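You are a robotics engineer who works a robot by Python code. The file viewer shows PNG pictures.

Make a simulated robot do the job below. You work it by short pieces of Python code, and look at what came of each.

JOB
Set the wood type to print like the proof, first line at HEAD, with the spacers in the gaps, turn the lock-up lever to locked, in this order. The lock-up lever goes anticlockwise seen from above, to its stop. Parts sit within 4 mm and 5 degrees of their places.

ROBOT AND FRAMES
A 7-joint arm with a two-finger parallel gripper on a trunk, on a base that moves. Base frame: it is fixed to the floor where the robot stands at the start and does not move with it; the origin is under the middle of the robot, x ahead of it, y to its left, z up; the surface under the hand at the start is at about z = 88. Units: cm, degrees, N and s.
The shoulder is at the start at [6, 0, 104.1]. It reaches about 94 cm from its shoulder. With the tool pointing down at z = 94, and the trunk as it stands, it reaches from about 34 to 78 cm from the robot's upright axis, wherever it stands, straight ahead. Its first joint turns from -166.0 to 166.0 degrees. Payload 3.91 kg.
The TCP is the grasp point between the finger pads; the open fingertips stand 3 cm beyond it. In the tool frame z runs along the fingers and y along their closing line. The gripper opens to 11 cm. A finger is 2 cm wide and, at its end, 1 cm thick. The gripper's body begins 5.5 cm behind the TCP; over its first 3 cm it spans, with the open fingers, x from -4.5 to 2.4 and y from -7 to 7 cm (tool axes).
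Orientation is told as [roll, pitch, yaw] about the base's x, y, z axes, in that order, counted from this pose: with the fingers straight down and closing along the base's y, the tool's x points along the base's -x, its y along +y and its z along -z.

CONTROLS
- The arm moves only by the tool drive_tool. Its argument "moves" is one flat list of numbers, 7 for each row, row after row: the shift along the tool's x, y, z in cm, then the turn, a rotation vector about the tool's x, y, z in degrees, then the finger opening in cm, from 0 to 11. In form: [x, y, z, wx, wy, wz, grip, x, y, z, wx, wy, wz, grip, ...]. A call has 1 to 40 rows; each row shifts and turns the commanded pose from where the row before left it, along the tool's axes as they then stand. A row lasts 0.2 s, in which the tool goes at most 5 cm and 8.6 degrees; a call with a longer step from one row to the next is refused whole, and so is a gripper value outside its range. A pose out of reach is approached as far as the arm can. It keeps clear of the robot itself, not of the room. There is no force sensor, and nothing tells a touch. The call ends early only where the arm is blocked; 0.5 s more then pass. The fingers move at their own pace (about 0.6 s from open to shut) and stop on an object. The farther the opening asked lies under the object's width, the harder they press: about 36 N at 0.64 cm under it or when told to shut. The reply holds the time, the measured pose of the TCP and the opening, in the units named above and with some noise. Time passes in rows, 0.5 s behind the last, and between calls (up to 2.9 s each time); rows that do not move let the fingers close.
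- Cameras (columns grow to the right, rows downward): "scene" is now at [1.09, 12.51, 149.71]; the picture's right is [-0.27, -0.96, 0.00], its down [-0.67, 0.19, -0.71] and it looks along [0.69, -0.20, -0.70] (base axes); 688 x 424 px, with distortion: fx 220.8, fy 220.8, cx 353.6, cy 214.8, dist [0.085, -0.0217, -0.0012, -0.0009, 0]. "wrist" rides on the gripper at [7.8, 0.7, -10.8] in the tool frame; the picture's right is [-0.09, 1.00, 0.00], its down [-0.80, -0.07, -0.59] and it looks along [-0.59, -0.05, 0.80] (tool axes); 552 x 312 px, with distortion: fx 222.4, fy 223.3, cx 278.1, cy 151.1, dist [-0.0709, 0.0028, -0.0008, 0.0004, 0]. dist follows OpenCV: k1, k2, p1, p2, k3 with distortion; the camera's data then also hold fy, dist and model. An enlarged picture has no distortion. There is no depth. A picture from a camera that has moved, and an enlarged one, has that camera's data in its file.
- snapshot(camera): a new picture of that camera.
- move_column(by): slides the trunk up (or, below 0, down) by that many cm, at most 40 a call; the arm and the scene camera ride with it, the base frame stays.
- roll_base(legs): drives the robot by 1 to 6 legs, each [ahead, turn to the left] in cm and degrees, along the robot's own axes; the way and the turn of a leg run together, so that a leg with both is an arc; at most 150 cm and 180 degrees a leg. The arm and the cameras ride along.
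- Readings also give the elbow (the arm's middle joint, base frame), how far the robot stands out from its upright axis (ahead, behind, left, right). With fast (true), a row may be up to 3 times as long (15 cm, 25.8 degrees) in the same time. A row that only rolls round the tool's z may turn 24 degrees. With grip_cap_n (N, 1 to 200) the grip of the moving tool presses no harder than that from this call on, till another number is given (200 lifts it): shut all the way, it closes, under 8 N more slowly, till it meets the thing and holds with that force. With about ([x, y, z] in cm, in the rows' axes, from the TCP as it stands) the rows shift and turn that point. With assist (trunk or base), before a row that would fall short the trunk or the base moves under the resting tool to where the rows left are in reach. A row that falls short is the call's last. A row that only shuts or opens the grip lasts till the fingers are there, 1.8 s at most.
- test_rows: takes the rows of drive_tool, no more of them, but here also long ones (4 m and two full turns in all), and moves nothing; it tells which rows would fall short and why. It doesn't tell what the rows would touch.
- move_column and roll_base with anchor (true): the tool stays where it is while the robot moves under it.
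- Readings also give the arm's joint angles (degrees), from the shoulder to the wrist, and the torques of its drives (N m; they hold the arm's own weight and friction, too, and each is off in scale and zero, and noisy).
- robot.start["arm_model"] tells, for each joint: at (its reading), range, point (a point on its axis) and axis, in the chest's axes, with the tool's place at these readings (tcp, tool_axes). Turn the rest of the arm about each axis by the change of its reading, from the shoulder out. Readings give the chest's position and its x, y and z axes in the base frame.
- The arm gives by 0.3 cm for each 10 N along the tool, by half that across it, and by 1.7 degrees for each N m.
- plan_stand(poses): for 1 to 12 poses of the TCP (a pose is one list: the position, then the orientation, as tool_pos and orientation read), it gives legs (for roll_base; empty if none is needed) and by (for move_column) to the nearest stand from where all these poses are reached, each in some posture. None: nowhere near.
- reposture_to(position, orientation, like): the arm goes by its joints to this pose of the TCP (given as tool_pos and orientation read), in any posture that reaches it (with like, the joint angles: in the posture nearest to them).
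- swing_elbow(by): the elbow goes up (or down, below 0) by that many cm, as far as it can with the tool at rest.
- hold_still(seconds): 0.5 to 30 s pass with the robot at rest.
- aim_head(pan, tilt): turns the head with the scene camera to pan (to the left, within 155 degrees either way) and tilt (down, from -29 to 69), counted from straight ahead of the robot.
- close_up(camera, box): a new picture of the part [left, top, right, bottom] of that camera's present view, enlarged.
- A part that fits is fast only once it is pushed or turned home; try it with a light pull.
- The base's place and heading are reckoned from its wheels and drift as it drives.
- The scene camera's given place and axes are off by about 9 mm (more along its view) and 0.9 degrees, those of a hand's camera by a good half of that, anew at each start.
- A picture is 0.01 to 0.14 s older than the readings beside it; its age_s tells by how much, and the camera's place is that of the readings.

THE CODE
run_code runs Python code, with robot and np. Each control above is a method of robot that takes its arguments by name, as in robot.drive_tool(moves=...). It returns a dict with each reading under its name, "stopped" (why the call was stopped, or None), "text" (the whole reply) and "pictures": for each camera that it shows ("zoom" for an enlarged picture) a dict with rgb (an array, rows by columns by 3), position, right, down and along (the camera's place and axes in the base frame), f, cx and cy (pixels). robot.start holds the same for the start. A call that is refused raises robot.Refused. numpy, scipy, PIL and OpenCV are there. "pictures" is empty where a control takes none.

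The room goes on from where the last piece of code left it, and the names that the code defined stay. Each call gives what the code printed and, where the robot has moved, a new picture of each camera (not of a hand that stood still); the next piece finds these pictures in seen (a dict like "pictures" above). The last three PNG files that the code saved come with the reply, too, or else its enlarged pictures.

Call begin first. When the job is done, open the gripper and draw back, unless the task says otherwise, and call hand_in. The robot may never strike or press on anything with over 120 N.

Request:
begin()

```text
The code runs in /workdir/runs/start0.
t: 0.0
tool_pos: [40.26, -24.61, 119.02]
orientation: [0.0, 0.0, 0.1]
width: 11.03
joint angles: [33.6, 4.8, -2.2, 94.7, 0.2, 80.5, -35.8]
joint torques: [-0.04, -12.16, 1.72, -7.89, 0.02, 0.18, -0.16]
elbow: [11.62, -4.09, 141.81]
trunk travel left (down, up): [-48.6, 12.4]
robot x, y, heading: [0.4, 0.22, 0.0]
stands out: [45.7, 25.0, 25.8, 31.5]
chest position: [0.05, -0.06, 104.2]
chest axes: [[1.0, 0.0, 0.0], [0.0, 1.0, 0.0], [0.0, 0.0, 1.0]]
head pan, tilt: [-16.0, 44.4]
at 0 s; pictures: scene, wrist
```

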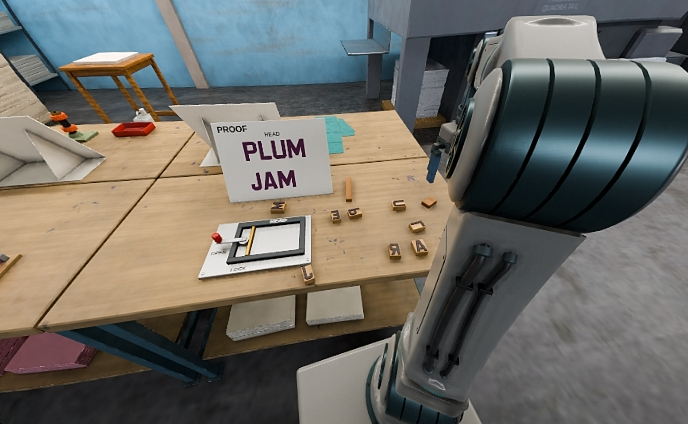

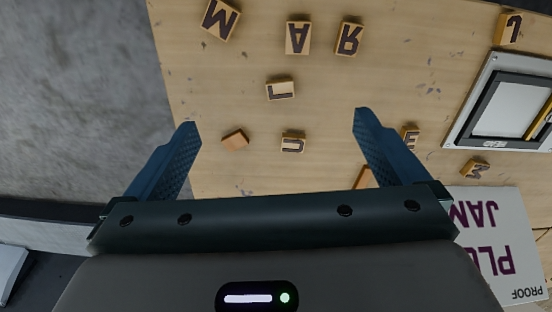

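```python
import pickle
print(robot.start.keys())
print(robot.start['arm_model'])
for k,v in robot.start['pictures'].items():
    print(k,{a:b for a,b in v.items() if a!='rgb'})
r=robot.close_up(camera='scene',box=[190,195,330,295])
r2=robot.close_up(camera='scene',box=[310,170,450,270])
r3=robot.close_up(camera='scene',box=[190,110,350,220])
print({a:b for a,b in r['pictures']['zoom'].items() if a!='rgb'}, r['pictures']['zoom']['rgb'].shape)
print(r['text'])
```

```text
dict_keys(['stopped', 'text', 't', 'tool_pos', 'orientation', 'width', 'joint angles', 'joint torques', 'elbow', 'trunk travel left (down, up)', 'robot x, y, heading', 'stands out', 'chest position', 'chest axes', 'head pan, tilt', 'pictures', 'arm_model'])
{'at': [33.57, 4.82, -2.21, 94.67, 0.18, 80.52, -35.81], 'range': [[-164.0, 164.0], [-84.0, 118.0], [-147.0, 147.0], [2.0, 147.0], [-164.0, 164.0], [-115.0, 115.0], [-172.0, 172.0]], 'point': [[6.0, 0.0, -15.99], [6.0, 0.0, 0.01], [6.79, -0.53, 11.37], [11.71, -3.97, 37.56], [21.18, -10.78, 39.44], [40.22, -24.52, 35.52], [40.22, -24.52, 28.52]], 'axis': [[0.0, 0.0, -1.0], [0.5529, 0.8332, 0.0], [0.0699, -0.0464, 0.9965], [0.5846, 0.8113, -0.0032], [0.8, -0.577, -0.1646], [0.585, 0.811, -0.0001], [0.0, -0.0001, -1.0]], 'slides': [False, False, False, False, False, False, False], 'tcp': [40.22, -24.52, 15.02], 'tool_axes': [[-1.0, -0.0001, 0.0], [-0.0001, 1.0, -0.0001], [0.0, -0.0001, -1.0]]}
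scene {'position': array([  1.09,  12.51, 149.71]), 'right': array([-0.2749, -0.9615,  0.    ]), 'down': array([-0.6732,  0.1924, -0.714 ]), 'along': array([ 0.6865, -0.1963, -0.7001]), 'f': 220.8, 'cx': 353.6, 'cy': 214.8, 'fy': 220.8, 'dist': array([ 0.085 , -0.0217, -0.0012, -0.0009,  0.    ]), 'model': 'radial', 'age_s': 0.117}
wrist {'position': array([ 32.38, -23.83, 130.02]), 'right': array([ 0.0883,  0.9961, -0.0012]), 'down': array([ 0.8015, -0.0703,  0.5939]), 'along': array([ 0.5915, -0.0534, -0.8046]), 'f': 222.4, 'cx': 278.1, 'cy': 151.1, 'fy': 223.3, 'dist': array([-0.0709,  0.0028, -0.0008,  0.0004,  0.    ]), 'model': 'radial', 'age_s': 0.12}
{'position': array([  1.09,  12.51, 149.71]), 'right': array([-0.2749, -0.9615,  0.    ]), 'down': array([-0.6732,  0.1924, -0.714 ]), 'along': array([ 0.6865, -0.1963, -0.7001]), 'f': 936.5, 'cx': 726.8, 'cy': 83.6, 'age_s': 0.117} (420, 688, 3)
4.24 times; it has an f, cx and cy of its own
at 0 s; pictures: 002_zoom.png, 003_zoom.png, 004_zoom.png
```

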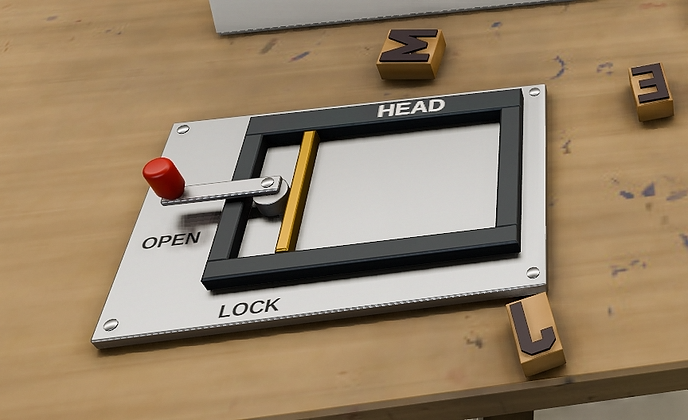

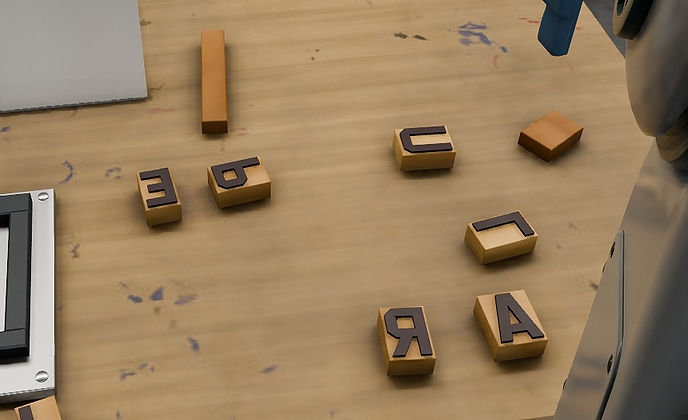

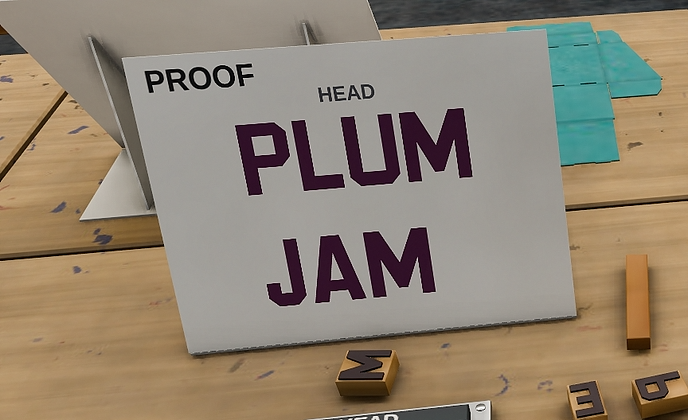

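```python
import cv2, numpy as np
from PIL import Image
from scipy.spatial.transform import Rotation as Rot
np.set_printoptions(precision=2,suppress=True)
R0=np.diag([-1.,1.,-1.])
def ori2R(o): return Rot.from_euler('xyz',o,degrees=True).as_matrix()@R0
def R2ori(R): return Rot.from_matrix(R@R0.T).as_euler('xyz',degrees=True)
def Kmat(p): return np.array([[p['f'],0,p['cx']],[0,p.get('fy',p['f']),p['cy']],[0,0,1.]])
def camR(p):
    M=np.array([p['right'],p['down'],p['along']],float)
    u,s,vt=np.linalg.svd(M); return u@vt
def rays(p,uv):
    uv=np.asarray(uv,float).reshape(-1,1,2)
    d=p.get('dist',None)
    d=np.zeros(5) if d is None else np.asarray(d,float)
    n=cv2.undistortPointsIter(uv,Kmat(p),d,None,None,(3,50,1e-9)).reshape(-1,2)
    return np.c_[n,np.ones(len(n))]@camR(p)
def unproj(p,uv,z):
    r=rays(p,uv); o=np.asarray(p['position'],float)
    return o+r*((z-o[2])/r[:,2])[:,None]
def proj(p,X):
    X=np.asarray(X,float).reshape(-1,3)
    c=(X-np.asarray(p['position']))@camR(p).T
    d=p.get('dist',None); d=np.zeros(5) if d is None else np.asarray(d,float)
    uv,_=cv2.projectPoints(c,np.zeros(3),np.zeros(3),Kmat(p),d)
    return uv.reshape(-1,2)
def save(img,name,s=1):
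    im=Image.fromarray(np.asarray(img).astype(np.uint8))
    if s!=1: im=im.resize((int(im.width*s),int(im.height*s)),Image.LANCZOS)
    im.save(name)
S0=robot.start['pictures']['scene']; W0=robot.start['pictures']['wrist']
Z1=r['pictures']['zoom'];Z2=r2['pictures']['zoom'];Z3=r3['pictures']['zoom']
print(unproj(Z1,[[93,342],[545,285],[545,85],[175,123]],88.5))
print(unproj(Z2,[[158,190],[236,175],[424,140],[503,225],[405,330],[510,315],[550,130],[213,35],[215,120]],90))
print(unproj(W0,[[220,18],[298,35],[350,37],[280,88],[293,143],[235,139],[410,135],[477,170],[510,27]],90))
print(unproj(Z1,[[410,45],[530,325]],90))
a=robot.close_up(camera='wrist',box=[140,0,400,170])
b=robot.close_up(camera='wrist',box=[352,0,552,200])
```

```text
[[47.95 47.14 88.5 ]
 [43.76 14.79 88.5 ]
 [65.59 11.69 88.5 ]
 [69.84 44.22 88.5 ]]
[[ 61.34   2.56  90.  ]
 [ 61.29  -4.83  90.  ]
 [ 61.   -23.62  90.  ]
 [ 48.72 -25.63  90.  ]
 [ 40.52 -12.78  90.  ]
 [ 39.58 -21.49  90.  ]
 [ 58.98 -36.06  90.  ]
 [ 83.39  -8.54  90.  ]
 [ 69.42  -5.    90.  ]]
[[ 34.95 -33.37  90.  ]
 [ 38.63 -21.16  90.  ]
 [ 39.57 -12.58  90.  ]
 [ 47.37 -24.85  90.  ]
 [ 59.91 -23.06  90.  ]
 [ 57.77 -35.46  90.  ]
 [ 60.01   2.47  90.  ]
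 [ 72.24  23.53  90.  ]
 [ 38.94  15.71  90.  ]]
[[72.95 23.28 90.  ]
 [39.63 16.25 90.  ]]
at 0 s; pictures: 005_zoom.png, 006_zoom.png
```

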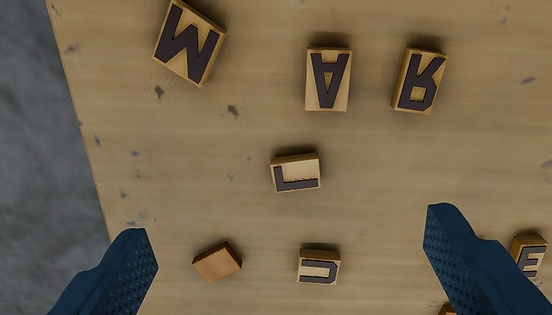

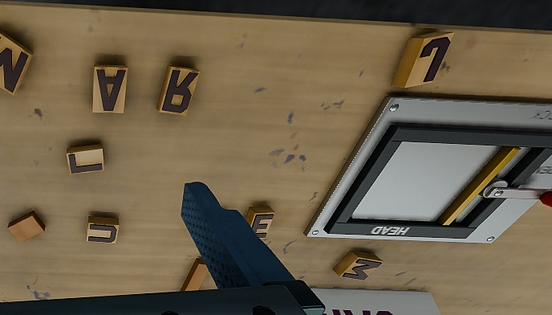

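```python
ST={'p':np.array(robot.start['tool_pos'],float),'R':ori2R(robot.start['orientation']),'g':11.0,'last':robot.start}
def upd(r):
    ST['last']=r
    return r
def meas(n=3):
    P=[];O=[];W=[]
    for i in range(n):
        r=robot.hold_still(seconds=0.5); P.append(r['tool_pos']); O.append(ori2R(r['orientation'])); W.append(r['width'])
    ST['last']=r
    return np.mean(P,0),Rot.from_matrix(np.array(O)).mean().as_matrix(),np.mean(W)
def rows_to(p0,Ra,p1,Rb,g,step=4.0,astep=7.0):
    p0=np.asarray(p0,float);p1=np.asarray(p1,float)
    rv=Rot.from_matrix(Ra.T@Rb).as_rotvec()
    n=int(max(1,np.ceil(np.linalg.norm(p1-p0)/step-1e-9),np.ceil(np.degrees(np.linalg.norm(rv))/astep-1e-9)))
    rows=[];R=Ra.copy()
    for i in range(n):
        d=R.T@((p1-p0)/n)
        rows.append(list(d)+list(np.degrees(rv/n))+[g])
        R=R@Rot.from_rotvec(rv/n).as_matrix()
    return rows
def drive(rows,**kw):
    r=None
    for i in range(0,len(rows),40):
        r=robot.drive_tool(moves=[float(x) for row in rows[i:i+40] for x in row],**kw); upd(r)
        if r['stopped']:
            print('STOPPED',r['stopped']); print(r['text']); 
            ST['p']=np.array(r['tool_pos']);ST['R']=ori2R(r['orientation'])
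            raise RuntimeError('stopped')
    return r
def goto(p=None,o=None,g=None,step=4.0,astep=7.0,quiet=False,**kw):
    p=ST['p'] if p is None else np.array(p,float)
    R=ST['R'] if o is None else (ori2R(o) if np.ndim(o)==1 else o)
    g=ST['g'] if g is None else g
    rows=rows_to(ST['p'],ST['R'],p,R,g,step,astep)
    ST['g']=g
    r=drive(rows,**kw)
    ST['p']=p.copy();ST['R']=R.copy()
    if not quiet: print('cmd',p,R2ori(R),'| got',r['tool_pos'],r['orientation'],'w',r['width'],'t',r['t'])
    return r
def test(p,o,p0=None,o0=None):
    rows=rows_to(ST['p'],ST['R'],p,ori2R(o),ST['g'],step=20,astep=20)
    t=robot.test_rows(moves=[float(x) for row in rows for x in row]); print(t['text']); return t
for i in range(6):
    r=robot.hold_still(seconds=0.5); print(r['tool_pos'],r['orientation'],r['width'],r['joint angles'])
p,R,w=meas(4); ST['p']=p; ST['R']=R; print(p,R2ori(R))
test([50,27,115],[0,15,0])
```

```text
[40.26, -24.6, 119.02] [0.0, 0.0, 0.1] 11.03 [33.6, 4.8, -2.2, 94.7, 0.2, 80.5, -35.8]
[40.26, -24.61, 119.02] [0.0, 0.0, 0.1] 11.03 [33.6, 4.8, -2.2, 94.7, 0.2, 80.5, -35.8]
[40.26, -24.6, 119.02] [0.0, 0.0, 0.1] 11.03 [33.6, 4.8, -2.2, 94.7, 0.2, 80.5, -35.8]
[40.26, -24.6, 119.02] [0.0, 0.0, 0.1] 11.03 [33.6, 4.8, -2.2, 94.7, 0.2, 80.5, -35.8]
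[40.26, -24.61, 119.02] [0.0, 0.0, 0.1] 11.03 [33.6, 4.8, -2.2, 94.7, 0.2, 80.5, -35.8]
[40.26, -24.61, 119.02] [0.0, 0.0, 0.1] 11.03 [33.6, 4.8, -2.2, 94.7, 0.2, 80.5, -35.8]
[ 40.26 -24.61 119.02] [0.  0.  0.1]
every row is in reach
at 5 s; pictures: scene, wrist
```

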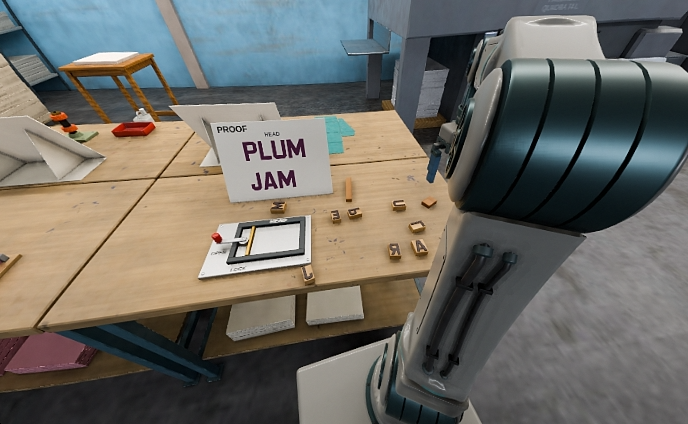

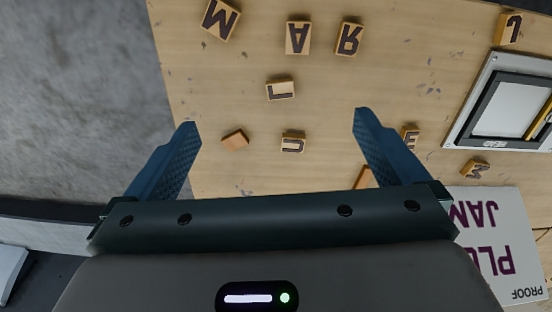

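```python
print(unproj(Z3,[[189,354],[577,317]],88))
src=np.float32([[123,57],[546,29],[577,316],[189,353]])
H=cv2.getPerspectiveTransform(src,np.float32([[0,0],[900,0],[900,680],[0,680]]))
save(cv2.warpPerspective(Z3['rgb'],H,(900,680),flags=cv2.INTER_CUBIC),'proof.png')
r=goto([52,25,112],[0,15,0])
VIEWS=[]
def grab(tag='',zoom=None):
    r=robot.snapshot(camera='wrist'); p=dict(r['pictures']['wrist'])
    rr=robot.hold_still(seconds=0.5)
    p['tp']=np.array(rr['tool_pos']);p['to']=np.array(rr['orientation']);p['tag']=tag;p['ja']=rr['joint angles']
    VIEWS.append(p); return p
v=grab('chase0'); save(v['rgb'],'v.png',2)
print({a:b for a,b in v.items() if a!='rgb'})
```

```text
[[82.44 42.07 88.  ]
 [77.1   0.24 88.  ]]
cmd [ 52.  25. 112.] [ 0. 15.  0.] | got [51.95, 25.39, 112.25] [-0.2, 15.0, -0.2] w 11.03 t 8.2
{'position': array([ 47.24,  26.14, 124.59]), 'right': array([ 0.09,  1.  , -0.02]), 'down': array([ 0.93, -0.07,  0.37]), 'along': array([ 0.36, -0.06, -0.93]), 'f': 222.4, 'cx': 278.1, 'cy': 151.1, 'fy': 223.3, 'dist': array([-0.07,  0.  , -0.  ,  0.  ,  0.  ]), 'model': 'radial', 'age_s': 0.112, 'tp': array([ 52.19,  25.3 , 112.15]), 'to': array([-0.1, 15. , -0.3]), 'tag': 'chase0', 'ja': [-13.0, 31.3, 21.5, 71.3, -2.9, 92.0, 33.3]}
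at 9 s; pictures: scene, wrist, proof.png, v.png
```

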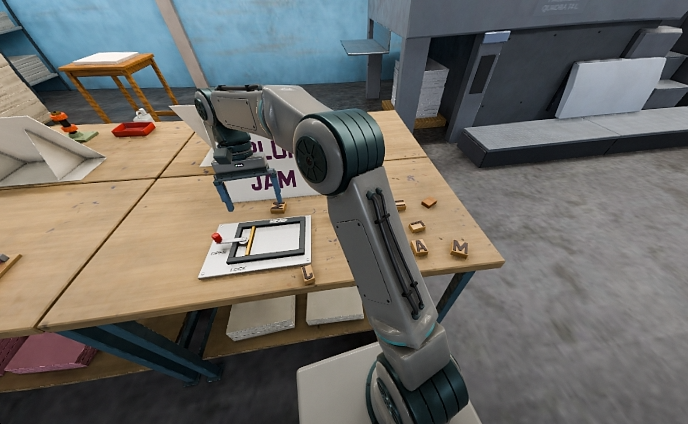

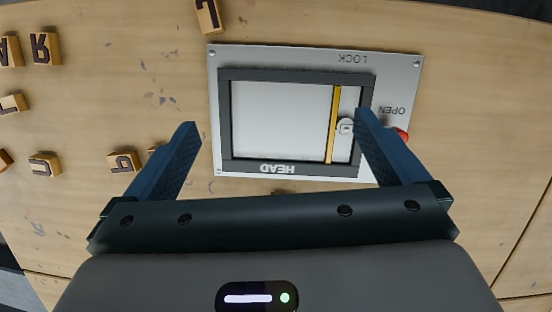

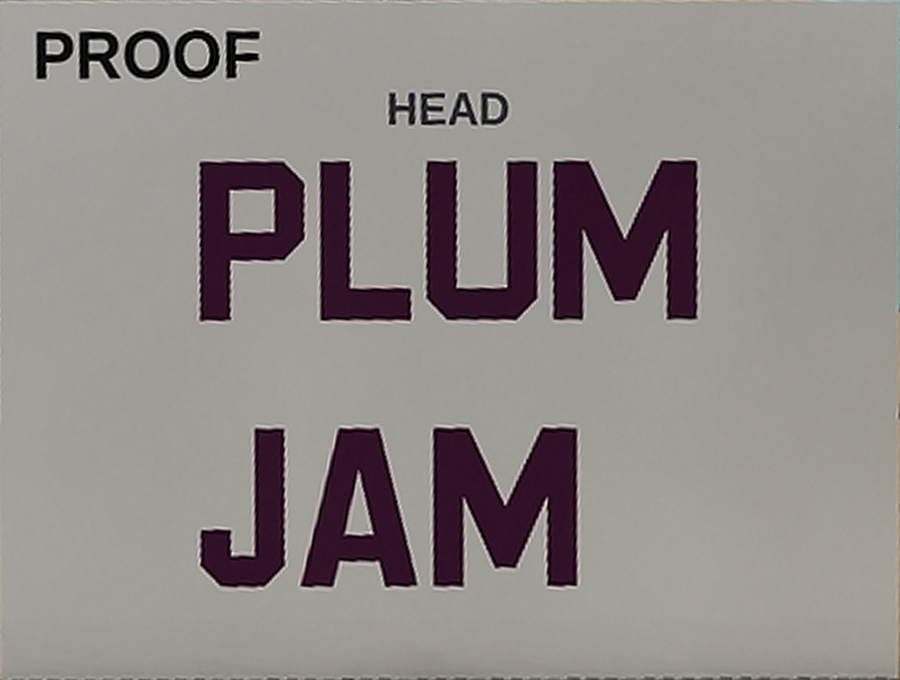

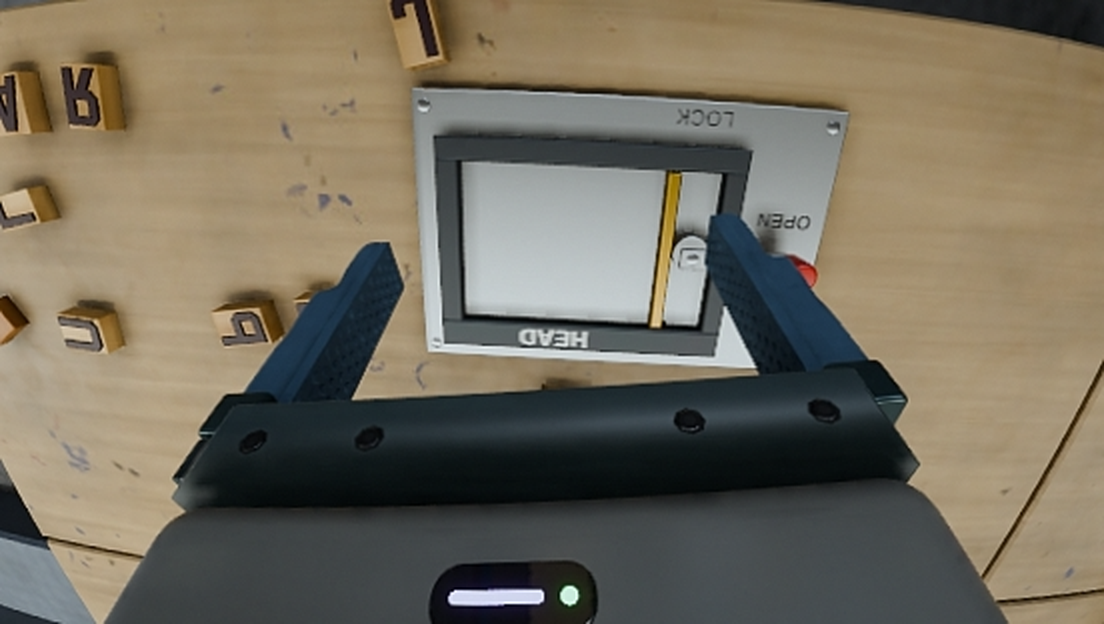

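```python
import time
for i in range(5):
    r=robot.hold_still(seconds=0.5); print(r['tool_pos'],r['orientation'])
def hires(tag='',S=3.0,boxes=None):
    # merges enlarged tiles into one undistorted pinhole picture
    if boxes is None:
        boxes=[[x,y,x+196,y+111] for y in (0,100) for x in (0,178,356)]
    r0=robot.hold_still(seconds=0.5)
    F=222.4*S; Wd=int(660*S); Hd=int(270*S); cx=Wd/2; cy=185*S
    acc=np.zeros((Hd,Wd,3),np.float32); wt=np.zeros((Hd,Wd),np.float32)
    for b in boxes:
        z=robot.close_up(camera='wrist',box=b)['pictures']['zoom']
        k=F/z['f']
        M=np.array([[k,0,cx-k*z['cx']],[0,k,cy-k*z['cy']]])
        h,w=z['rgb'].shape[:2]
        ww=np.minimum.outer(np.minimum(np.arange(h),np.arange(h)[::-1]),np.minimum(np.arange(w),np.arange(w)[::-1])).astype(np.float32)
        a=cv2.warpAffine(z['rgb'].astype(np.float32),M,(Wd,Hd),flags=cv2.INTER_CUBIC)
        m=cv2.warpAffine(ww,M,(Wd,Hd))
        acc+=a*m[...,None]; wt+=m
    r1=robot.hold_still(seconds=0.5)
    p={k:z[k] for k in ('position','right','down','along')}
    p.update(rgb=np.clip(acc/np.maximum(wt,1e-6)[...,None],0,255).astype(np.uint8),f=F,cx=cx,cy=cy,tag=tag,
             tp=(np.array(r0['tool_pos'])+r1['tool_pos'])/2,to=np.array(r1['orientation']),dp=np.array(r0['tool_pos'])-r1['tool_pos'],w=r1['width'])
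    ST['last']=r1
    return p
t0=time.time(); h=hires('c0'); print(time.time()-t0,h['dp'],h['tp'],h['to'])
HV=[h]; save(h['rgb'],'h.png')
```

```text
[52.19, 25.28, 112.16] [-0.1, 15.0, -0.3]
[52.19, 25.29, 112.16] [-0.1, 15.0, -0.2]
[52.19, 25.29, 112.16] [-0.1, 15.0, -0.2]
[52.18, 25.29, 112.16] [-0.1, 15.0, -0.2]
[52.18, 25.29, 112.16] [-0.1, 15.0, -0.2]
4.529847145080566 [0. 0. 0.] [ 52.18  25.29 112.16] [-0.1 15.  -0.2]
at 12 s; pictures: scene, wrist, h.png
```

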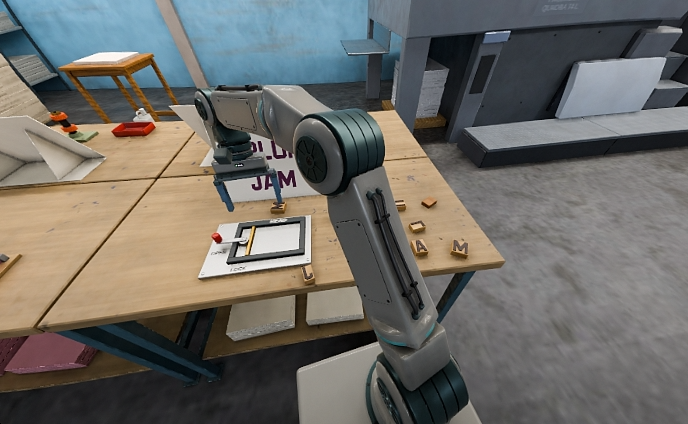

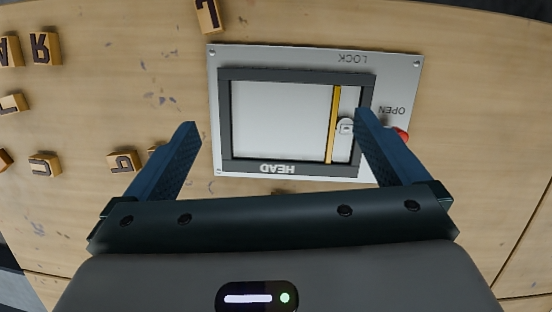

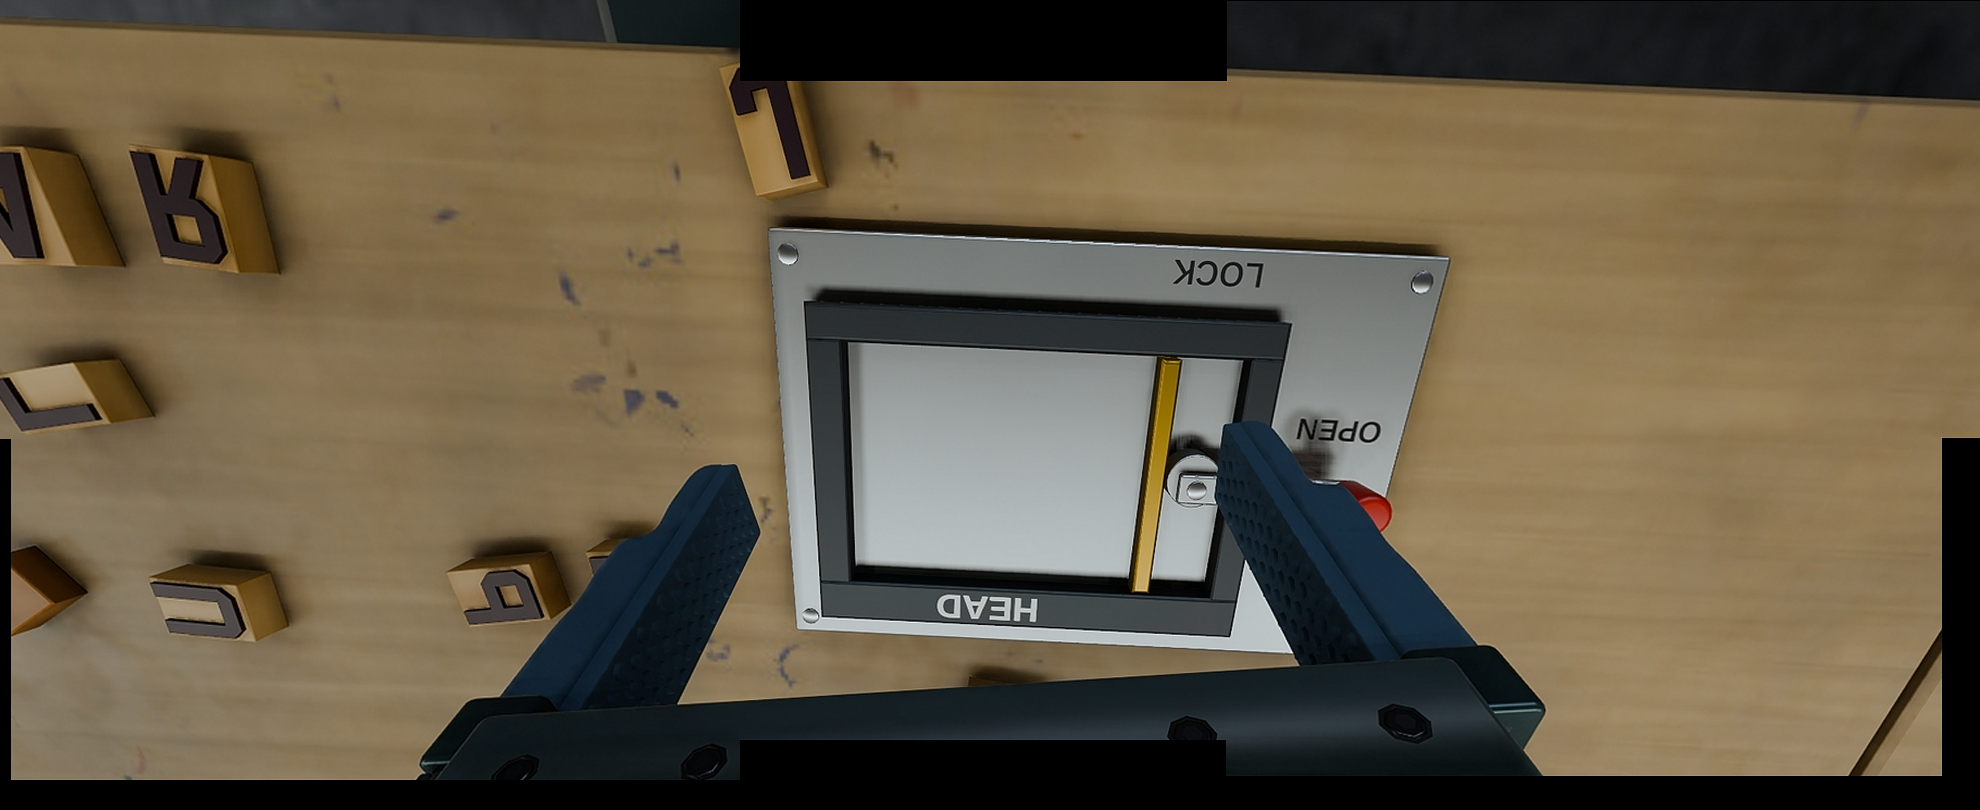

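```python
poses=[([57,28,112],[0,15,-50]),([56,27,110],[0,10,-98]),([56,30,102],[0,0,-98]),([56,27,104],[0,15,-8]),([55,26,112],[0,15,40]),([56,26,110],[0,10,82]),([56,22,102],[0,0,82])]
for i,(p,o) in enumerate(poses):
    goto(p,o); robot.hold_still(seconds=1.0)
    h=hires('c%d'%(i+1)); HV.append(h); print(h['tp'],h['to'],h['dp'],ST['last']['joint angles'])
save(HV[2]['rgb'],'h2.png');save(HV[4]['rgb'],'h4.png');save(HV[7]['rgb'],'h7.png')
```

```text
cmd [ 57.  28. 112.] [  0.  15. -50.] | got [57.05, 28.21, 112.22] [-0.2, 14.9, -50.2] w 11.03 t 14.3
[ 57.03  28.21 112.24] [ -0.2  14.9 -50. ] [0. 0. 0.] [-15.6, 34.7, 14.7, 64.5, 6.3, 84.9, 77.2]
cmd [ 56.  27. 110.] [  0.  10. -98.] | got [56.27, 27.1, 110.08] [0.1, 9.9, -98.0] w 11.03 t 18.1
[ 56.25  27.09 110.1 ] [  0.1   9.9 -97.9] [0. 0. 0.] [-23.2, 26.4, 3.3, 79.8, 7.2, 68.4, 121.6]
cmd [ 56.  30. 102.] [  0.   0. -98.] | got [55.91, 29.84, 102.33] [0.0, 0.2, -98.3] w 11.03 t 21.2
[ 55.92  29.88 102.33] [  0.    0.3 -98.3] [0. 0. 0.] [-30.5, 34.4, 0.4, 79.3, 0.0, 66.1, 129.2]
cmd [ 56.  27. 104.] [ 0. 15. -8.] | got [56.12, 26.96, 103.99] [0.0, 14.8, -7.8] w 11.03 t 26.2
[ 56.07  26.99 103.99] [-0.1 14.8 -8.1] [0. 0. 0.] [-12.1, 40.7, 23.6, 69.3, -5.7, 84.2, 41.2]
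cmd [ 55.  26. 112.] [ 0. 15. 40.] | got [54.99, 26.09, 112.1] [0.1, 14.9, 39.8] w 11.03 t 30.0
[ 55.05  25.98 112.16] [ 0.  14.8 39.6] [0. 0. 0.] [-13.2, 38.9, 30.3, 60.9, -18.5, 99.5, -0.1]
cmd [ 56.  26. 110.] [ 0. 10. 82.] | got [56.1, 26.05, 109.96] [0.1, 10.0, 82.0] w 11.03 t 33.8
[ 56.07  26.02 109.98] [ 0.1  9.9 81.8] [ 0.   -0.01  0.  ] [-8.7, 36.5, 37.4, 70.2, -27.5, 88.0, -37.1]
cmd [ 56.  22. 102.] [ 0.  0. 82.] | got [55.91, 21.94, 102.08] [0.1, 0.1, 81.9] w 11.03 t 36.8
[ 55.94  21.94 102.06] [ 0.1  0.1 81.9] [0. 0. 0.] [3.8, 34.8, 41.0, 88.3, -24.2, 66.2, -39.9]
at 39 s; pictures: scene, wrist, h2.png, h4.png, h7.png
```

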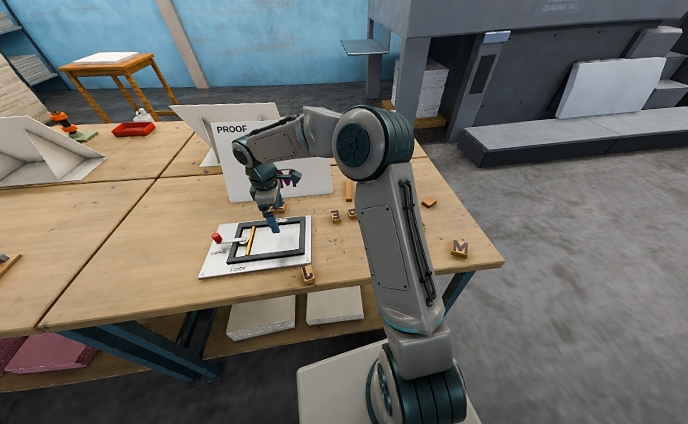

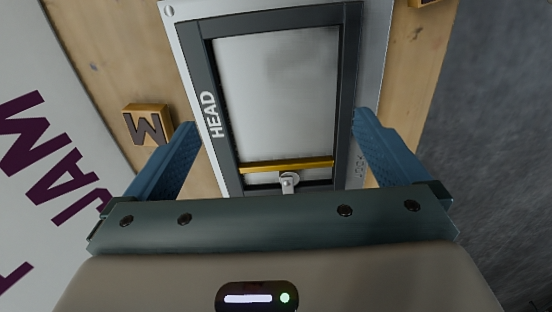

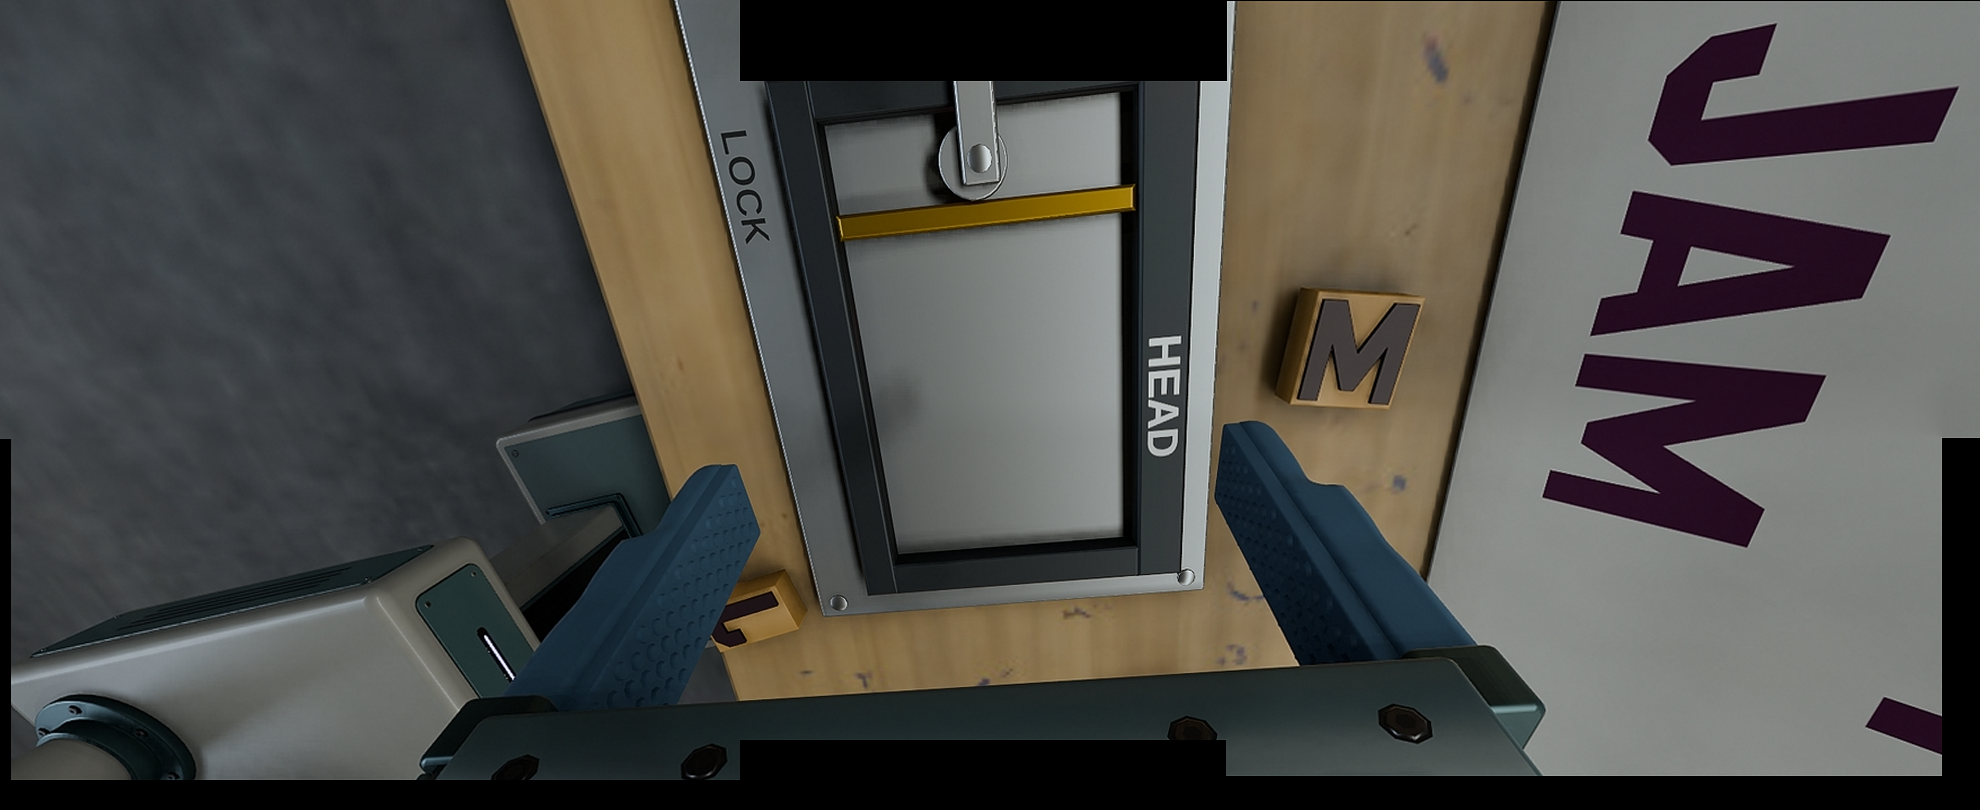

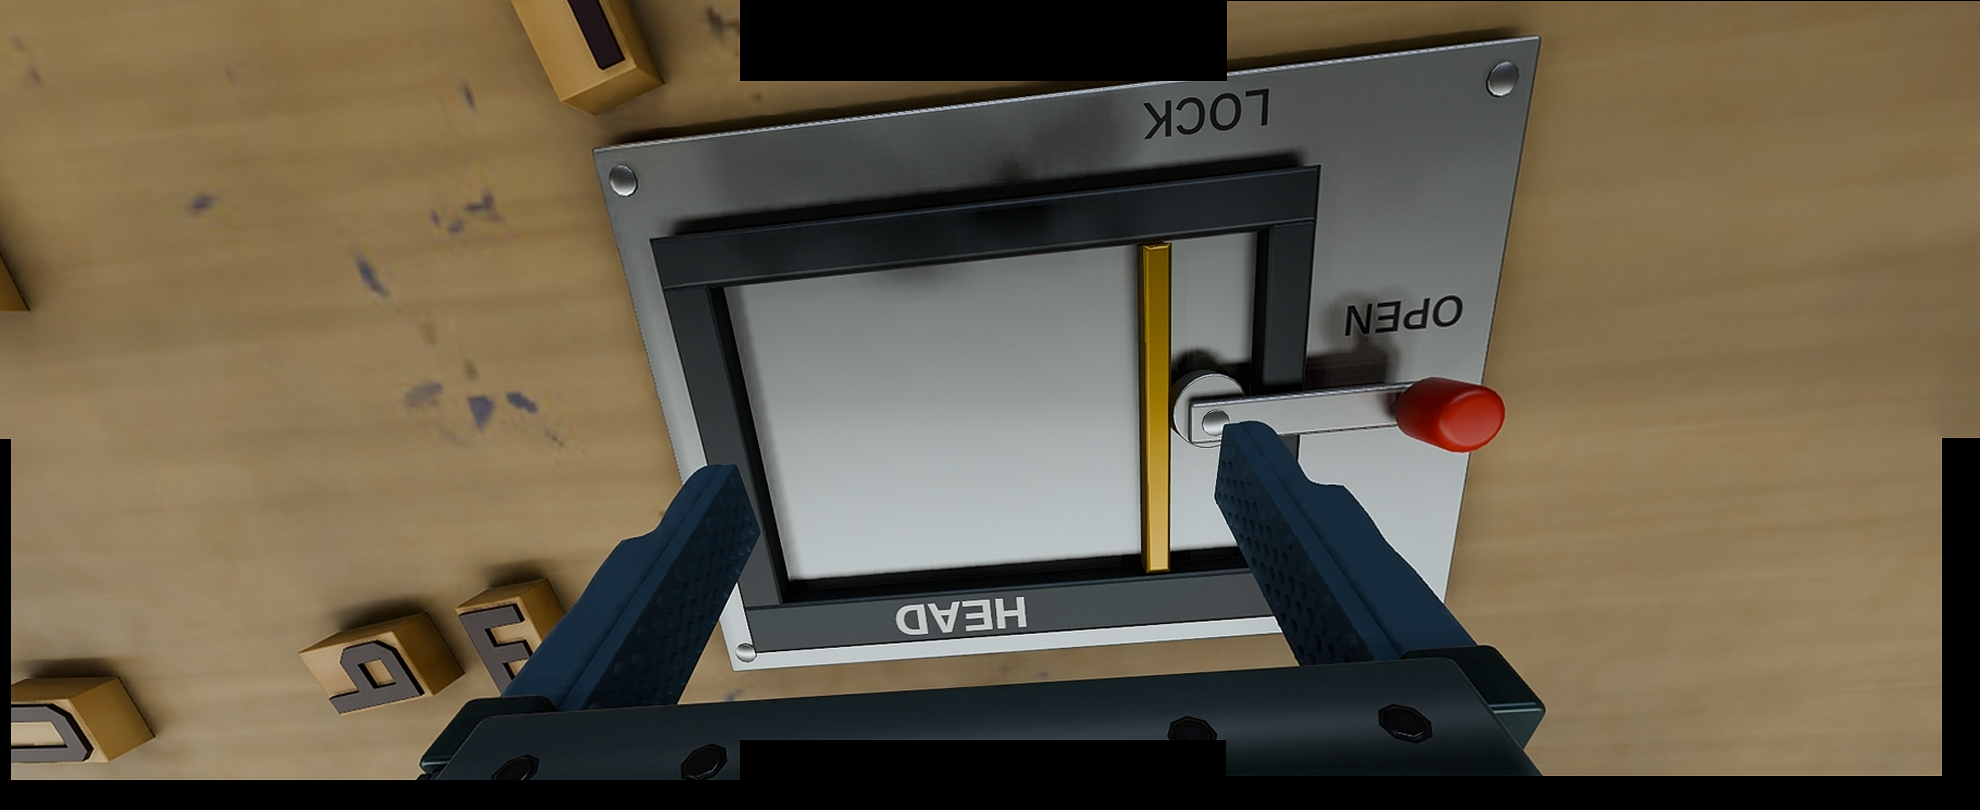

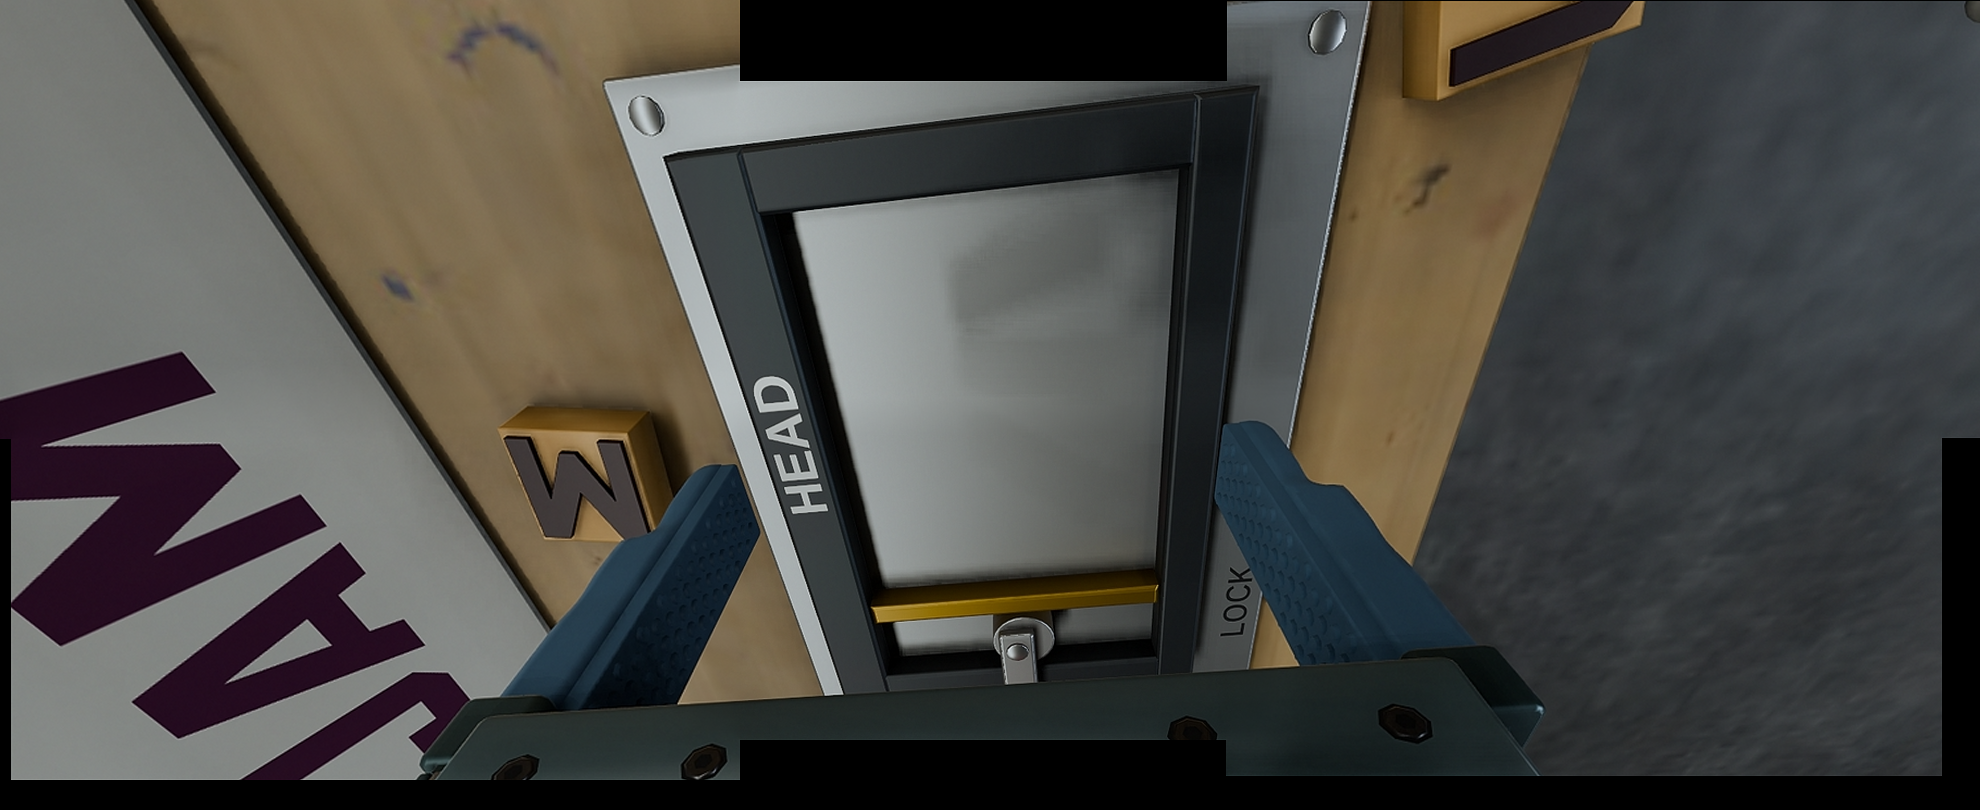

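```python
save(HV[1]['rgb'],'h1.png');save(HV[3]['rgb'],'h3.png');save(HV[5]['rgb'],'h5.png')
```

```text
at 39 s; pictures: h1.png, h3.png, h5.png
```

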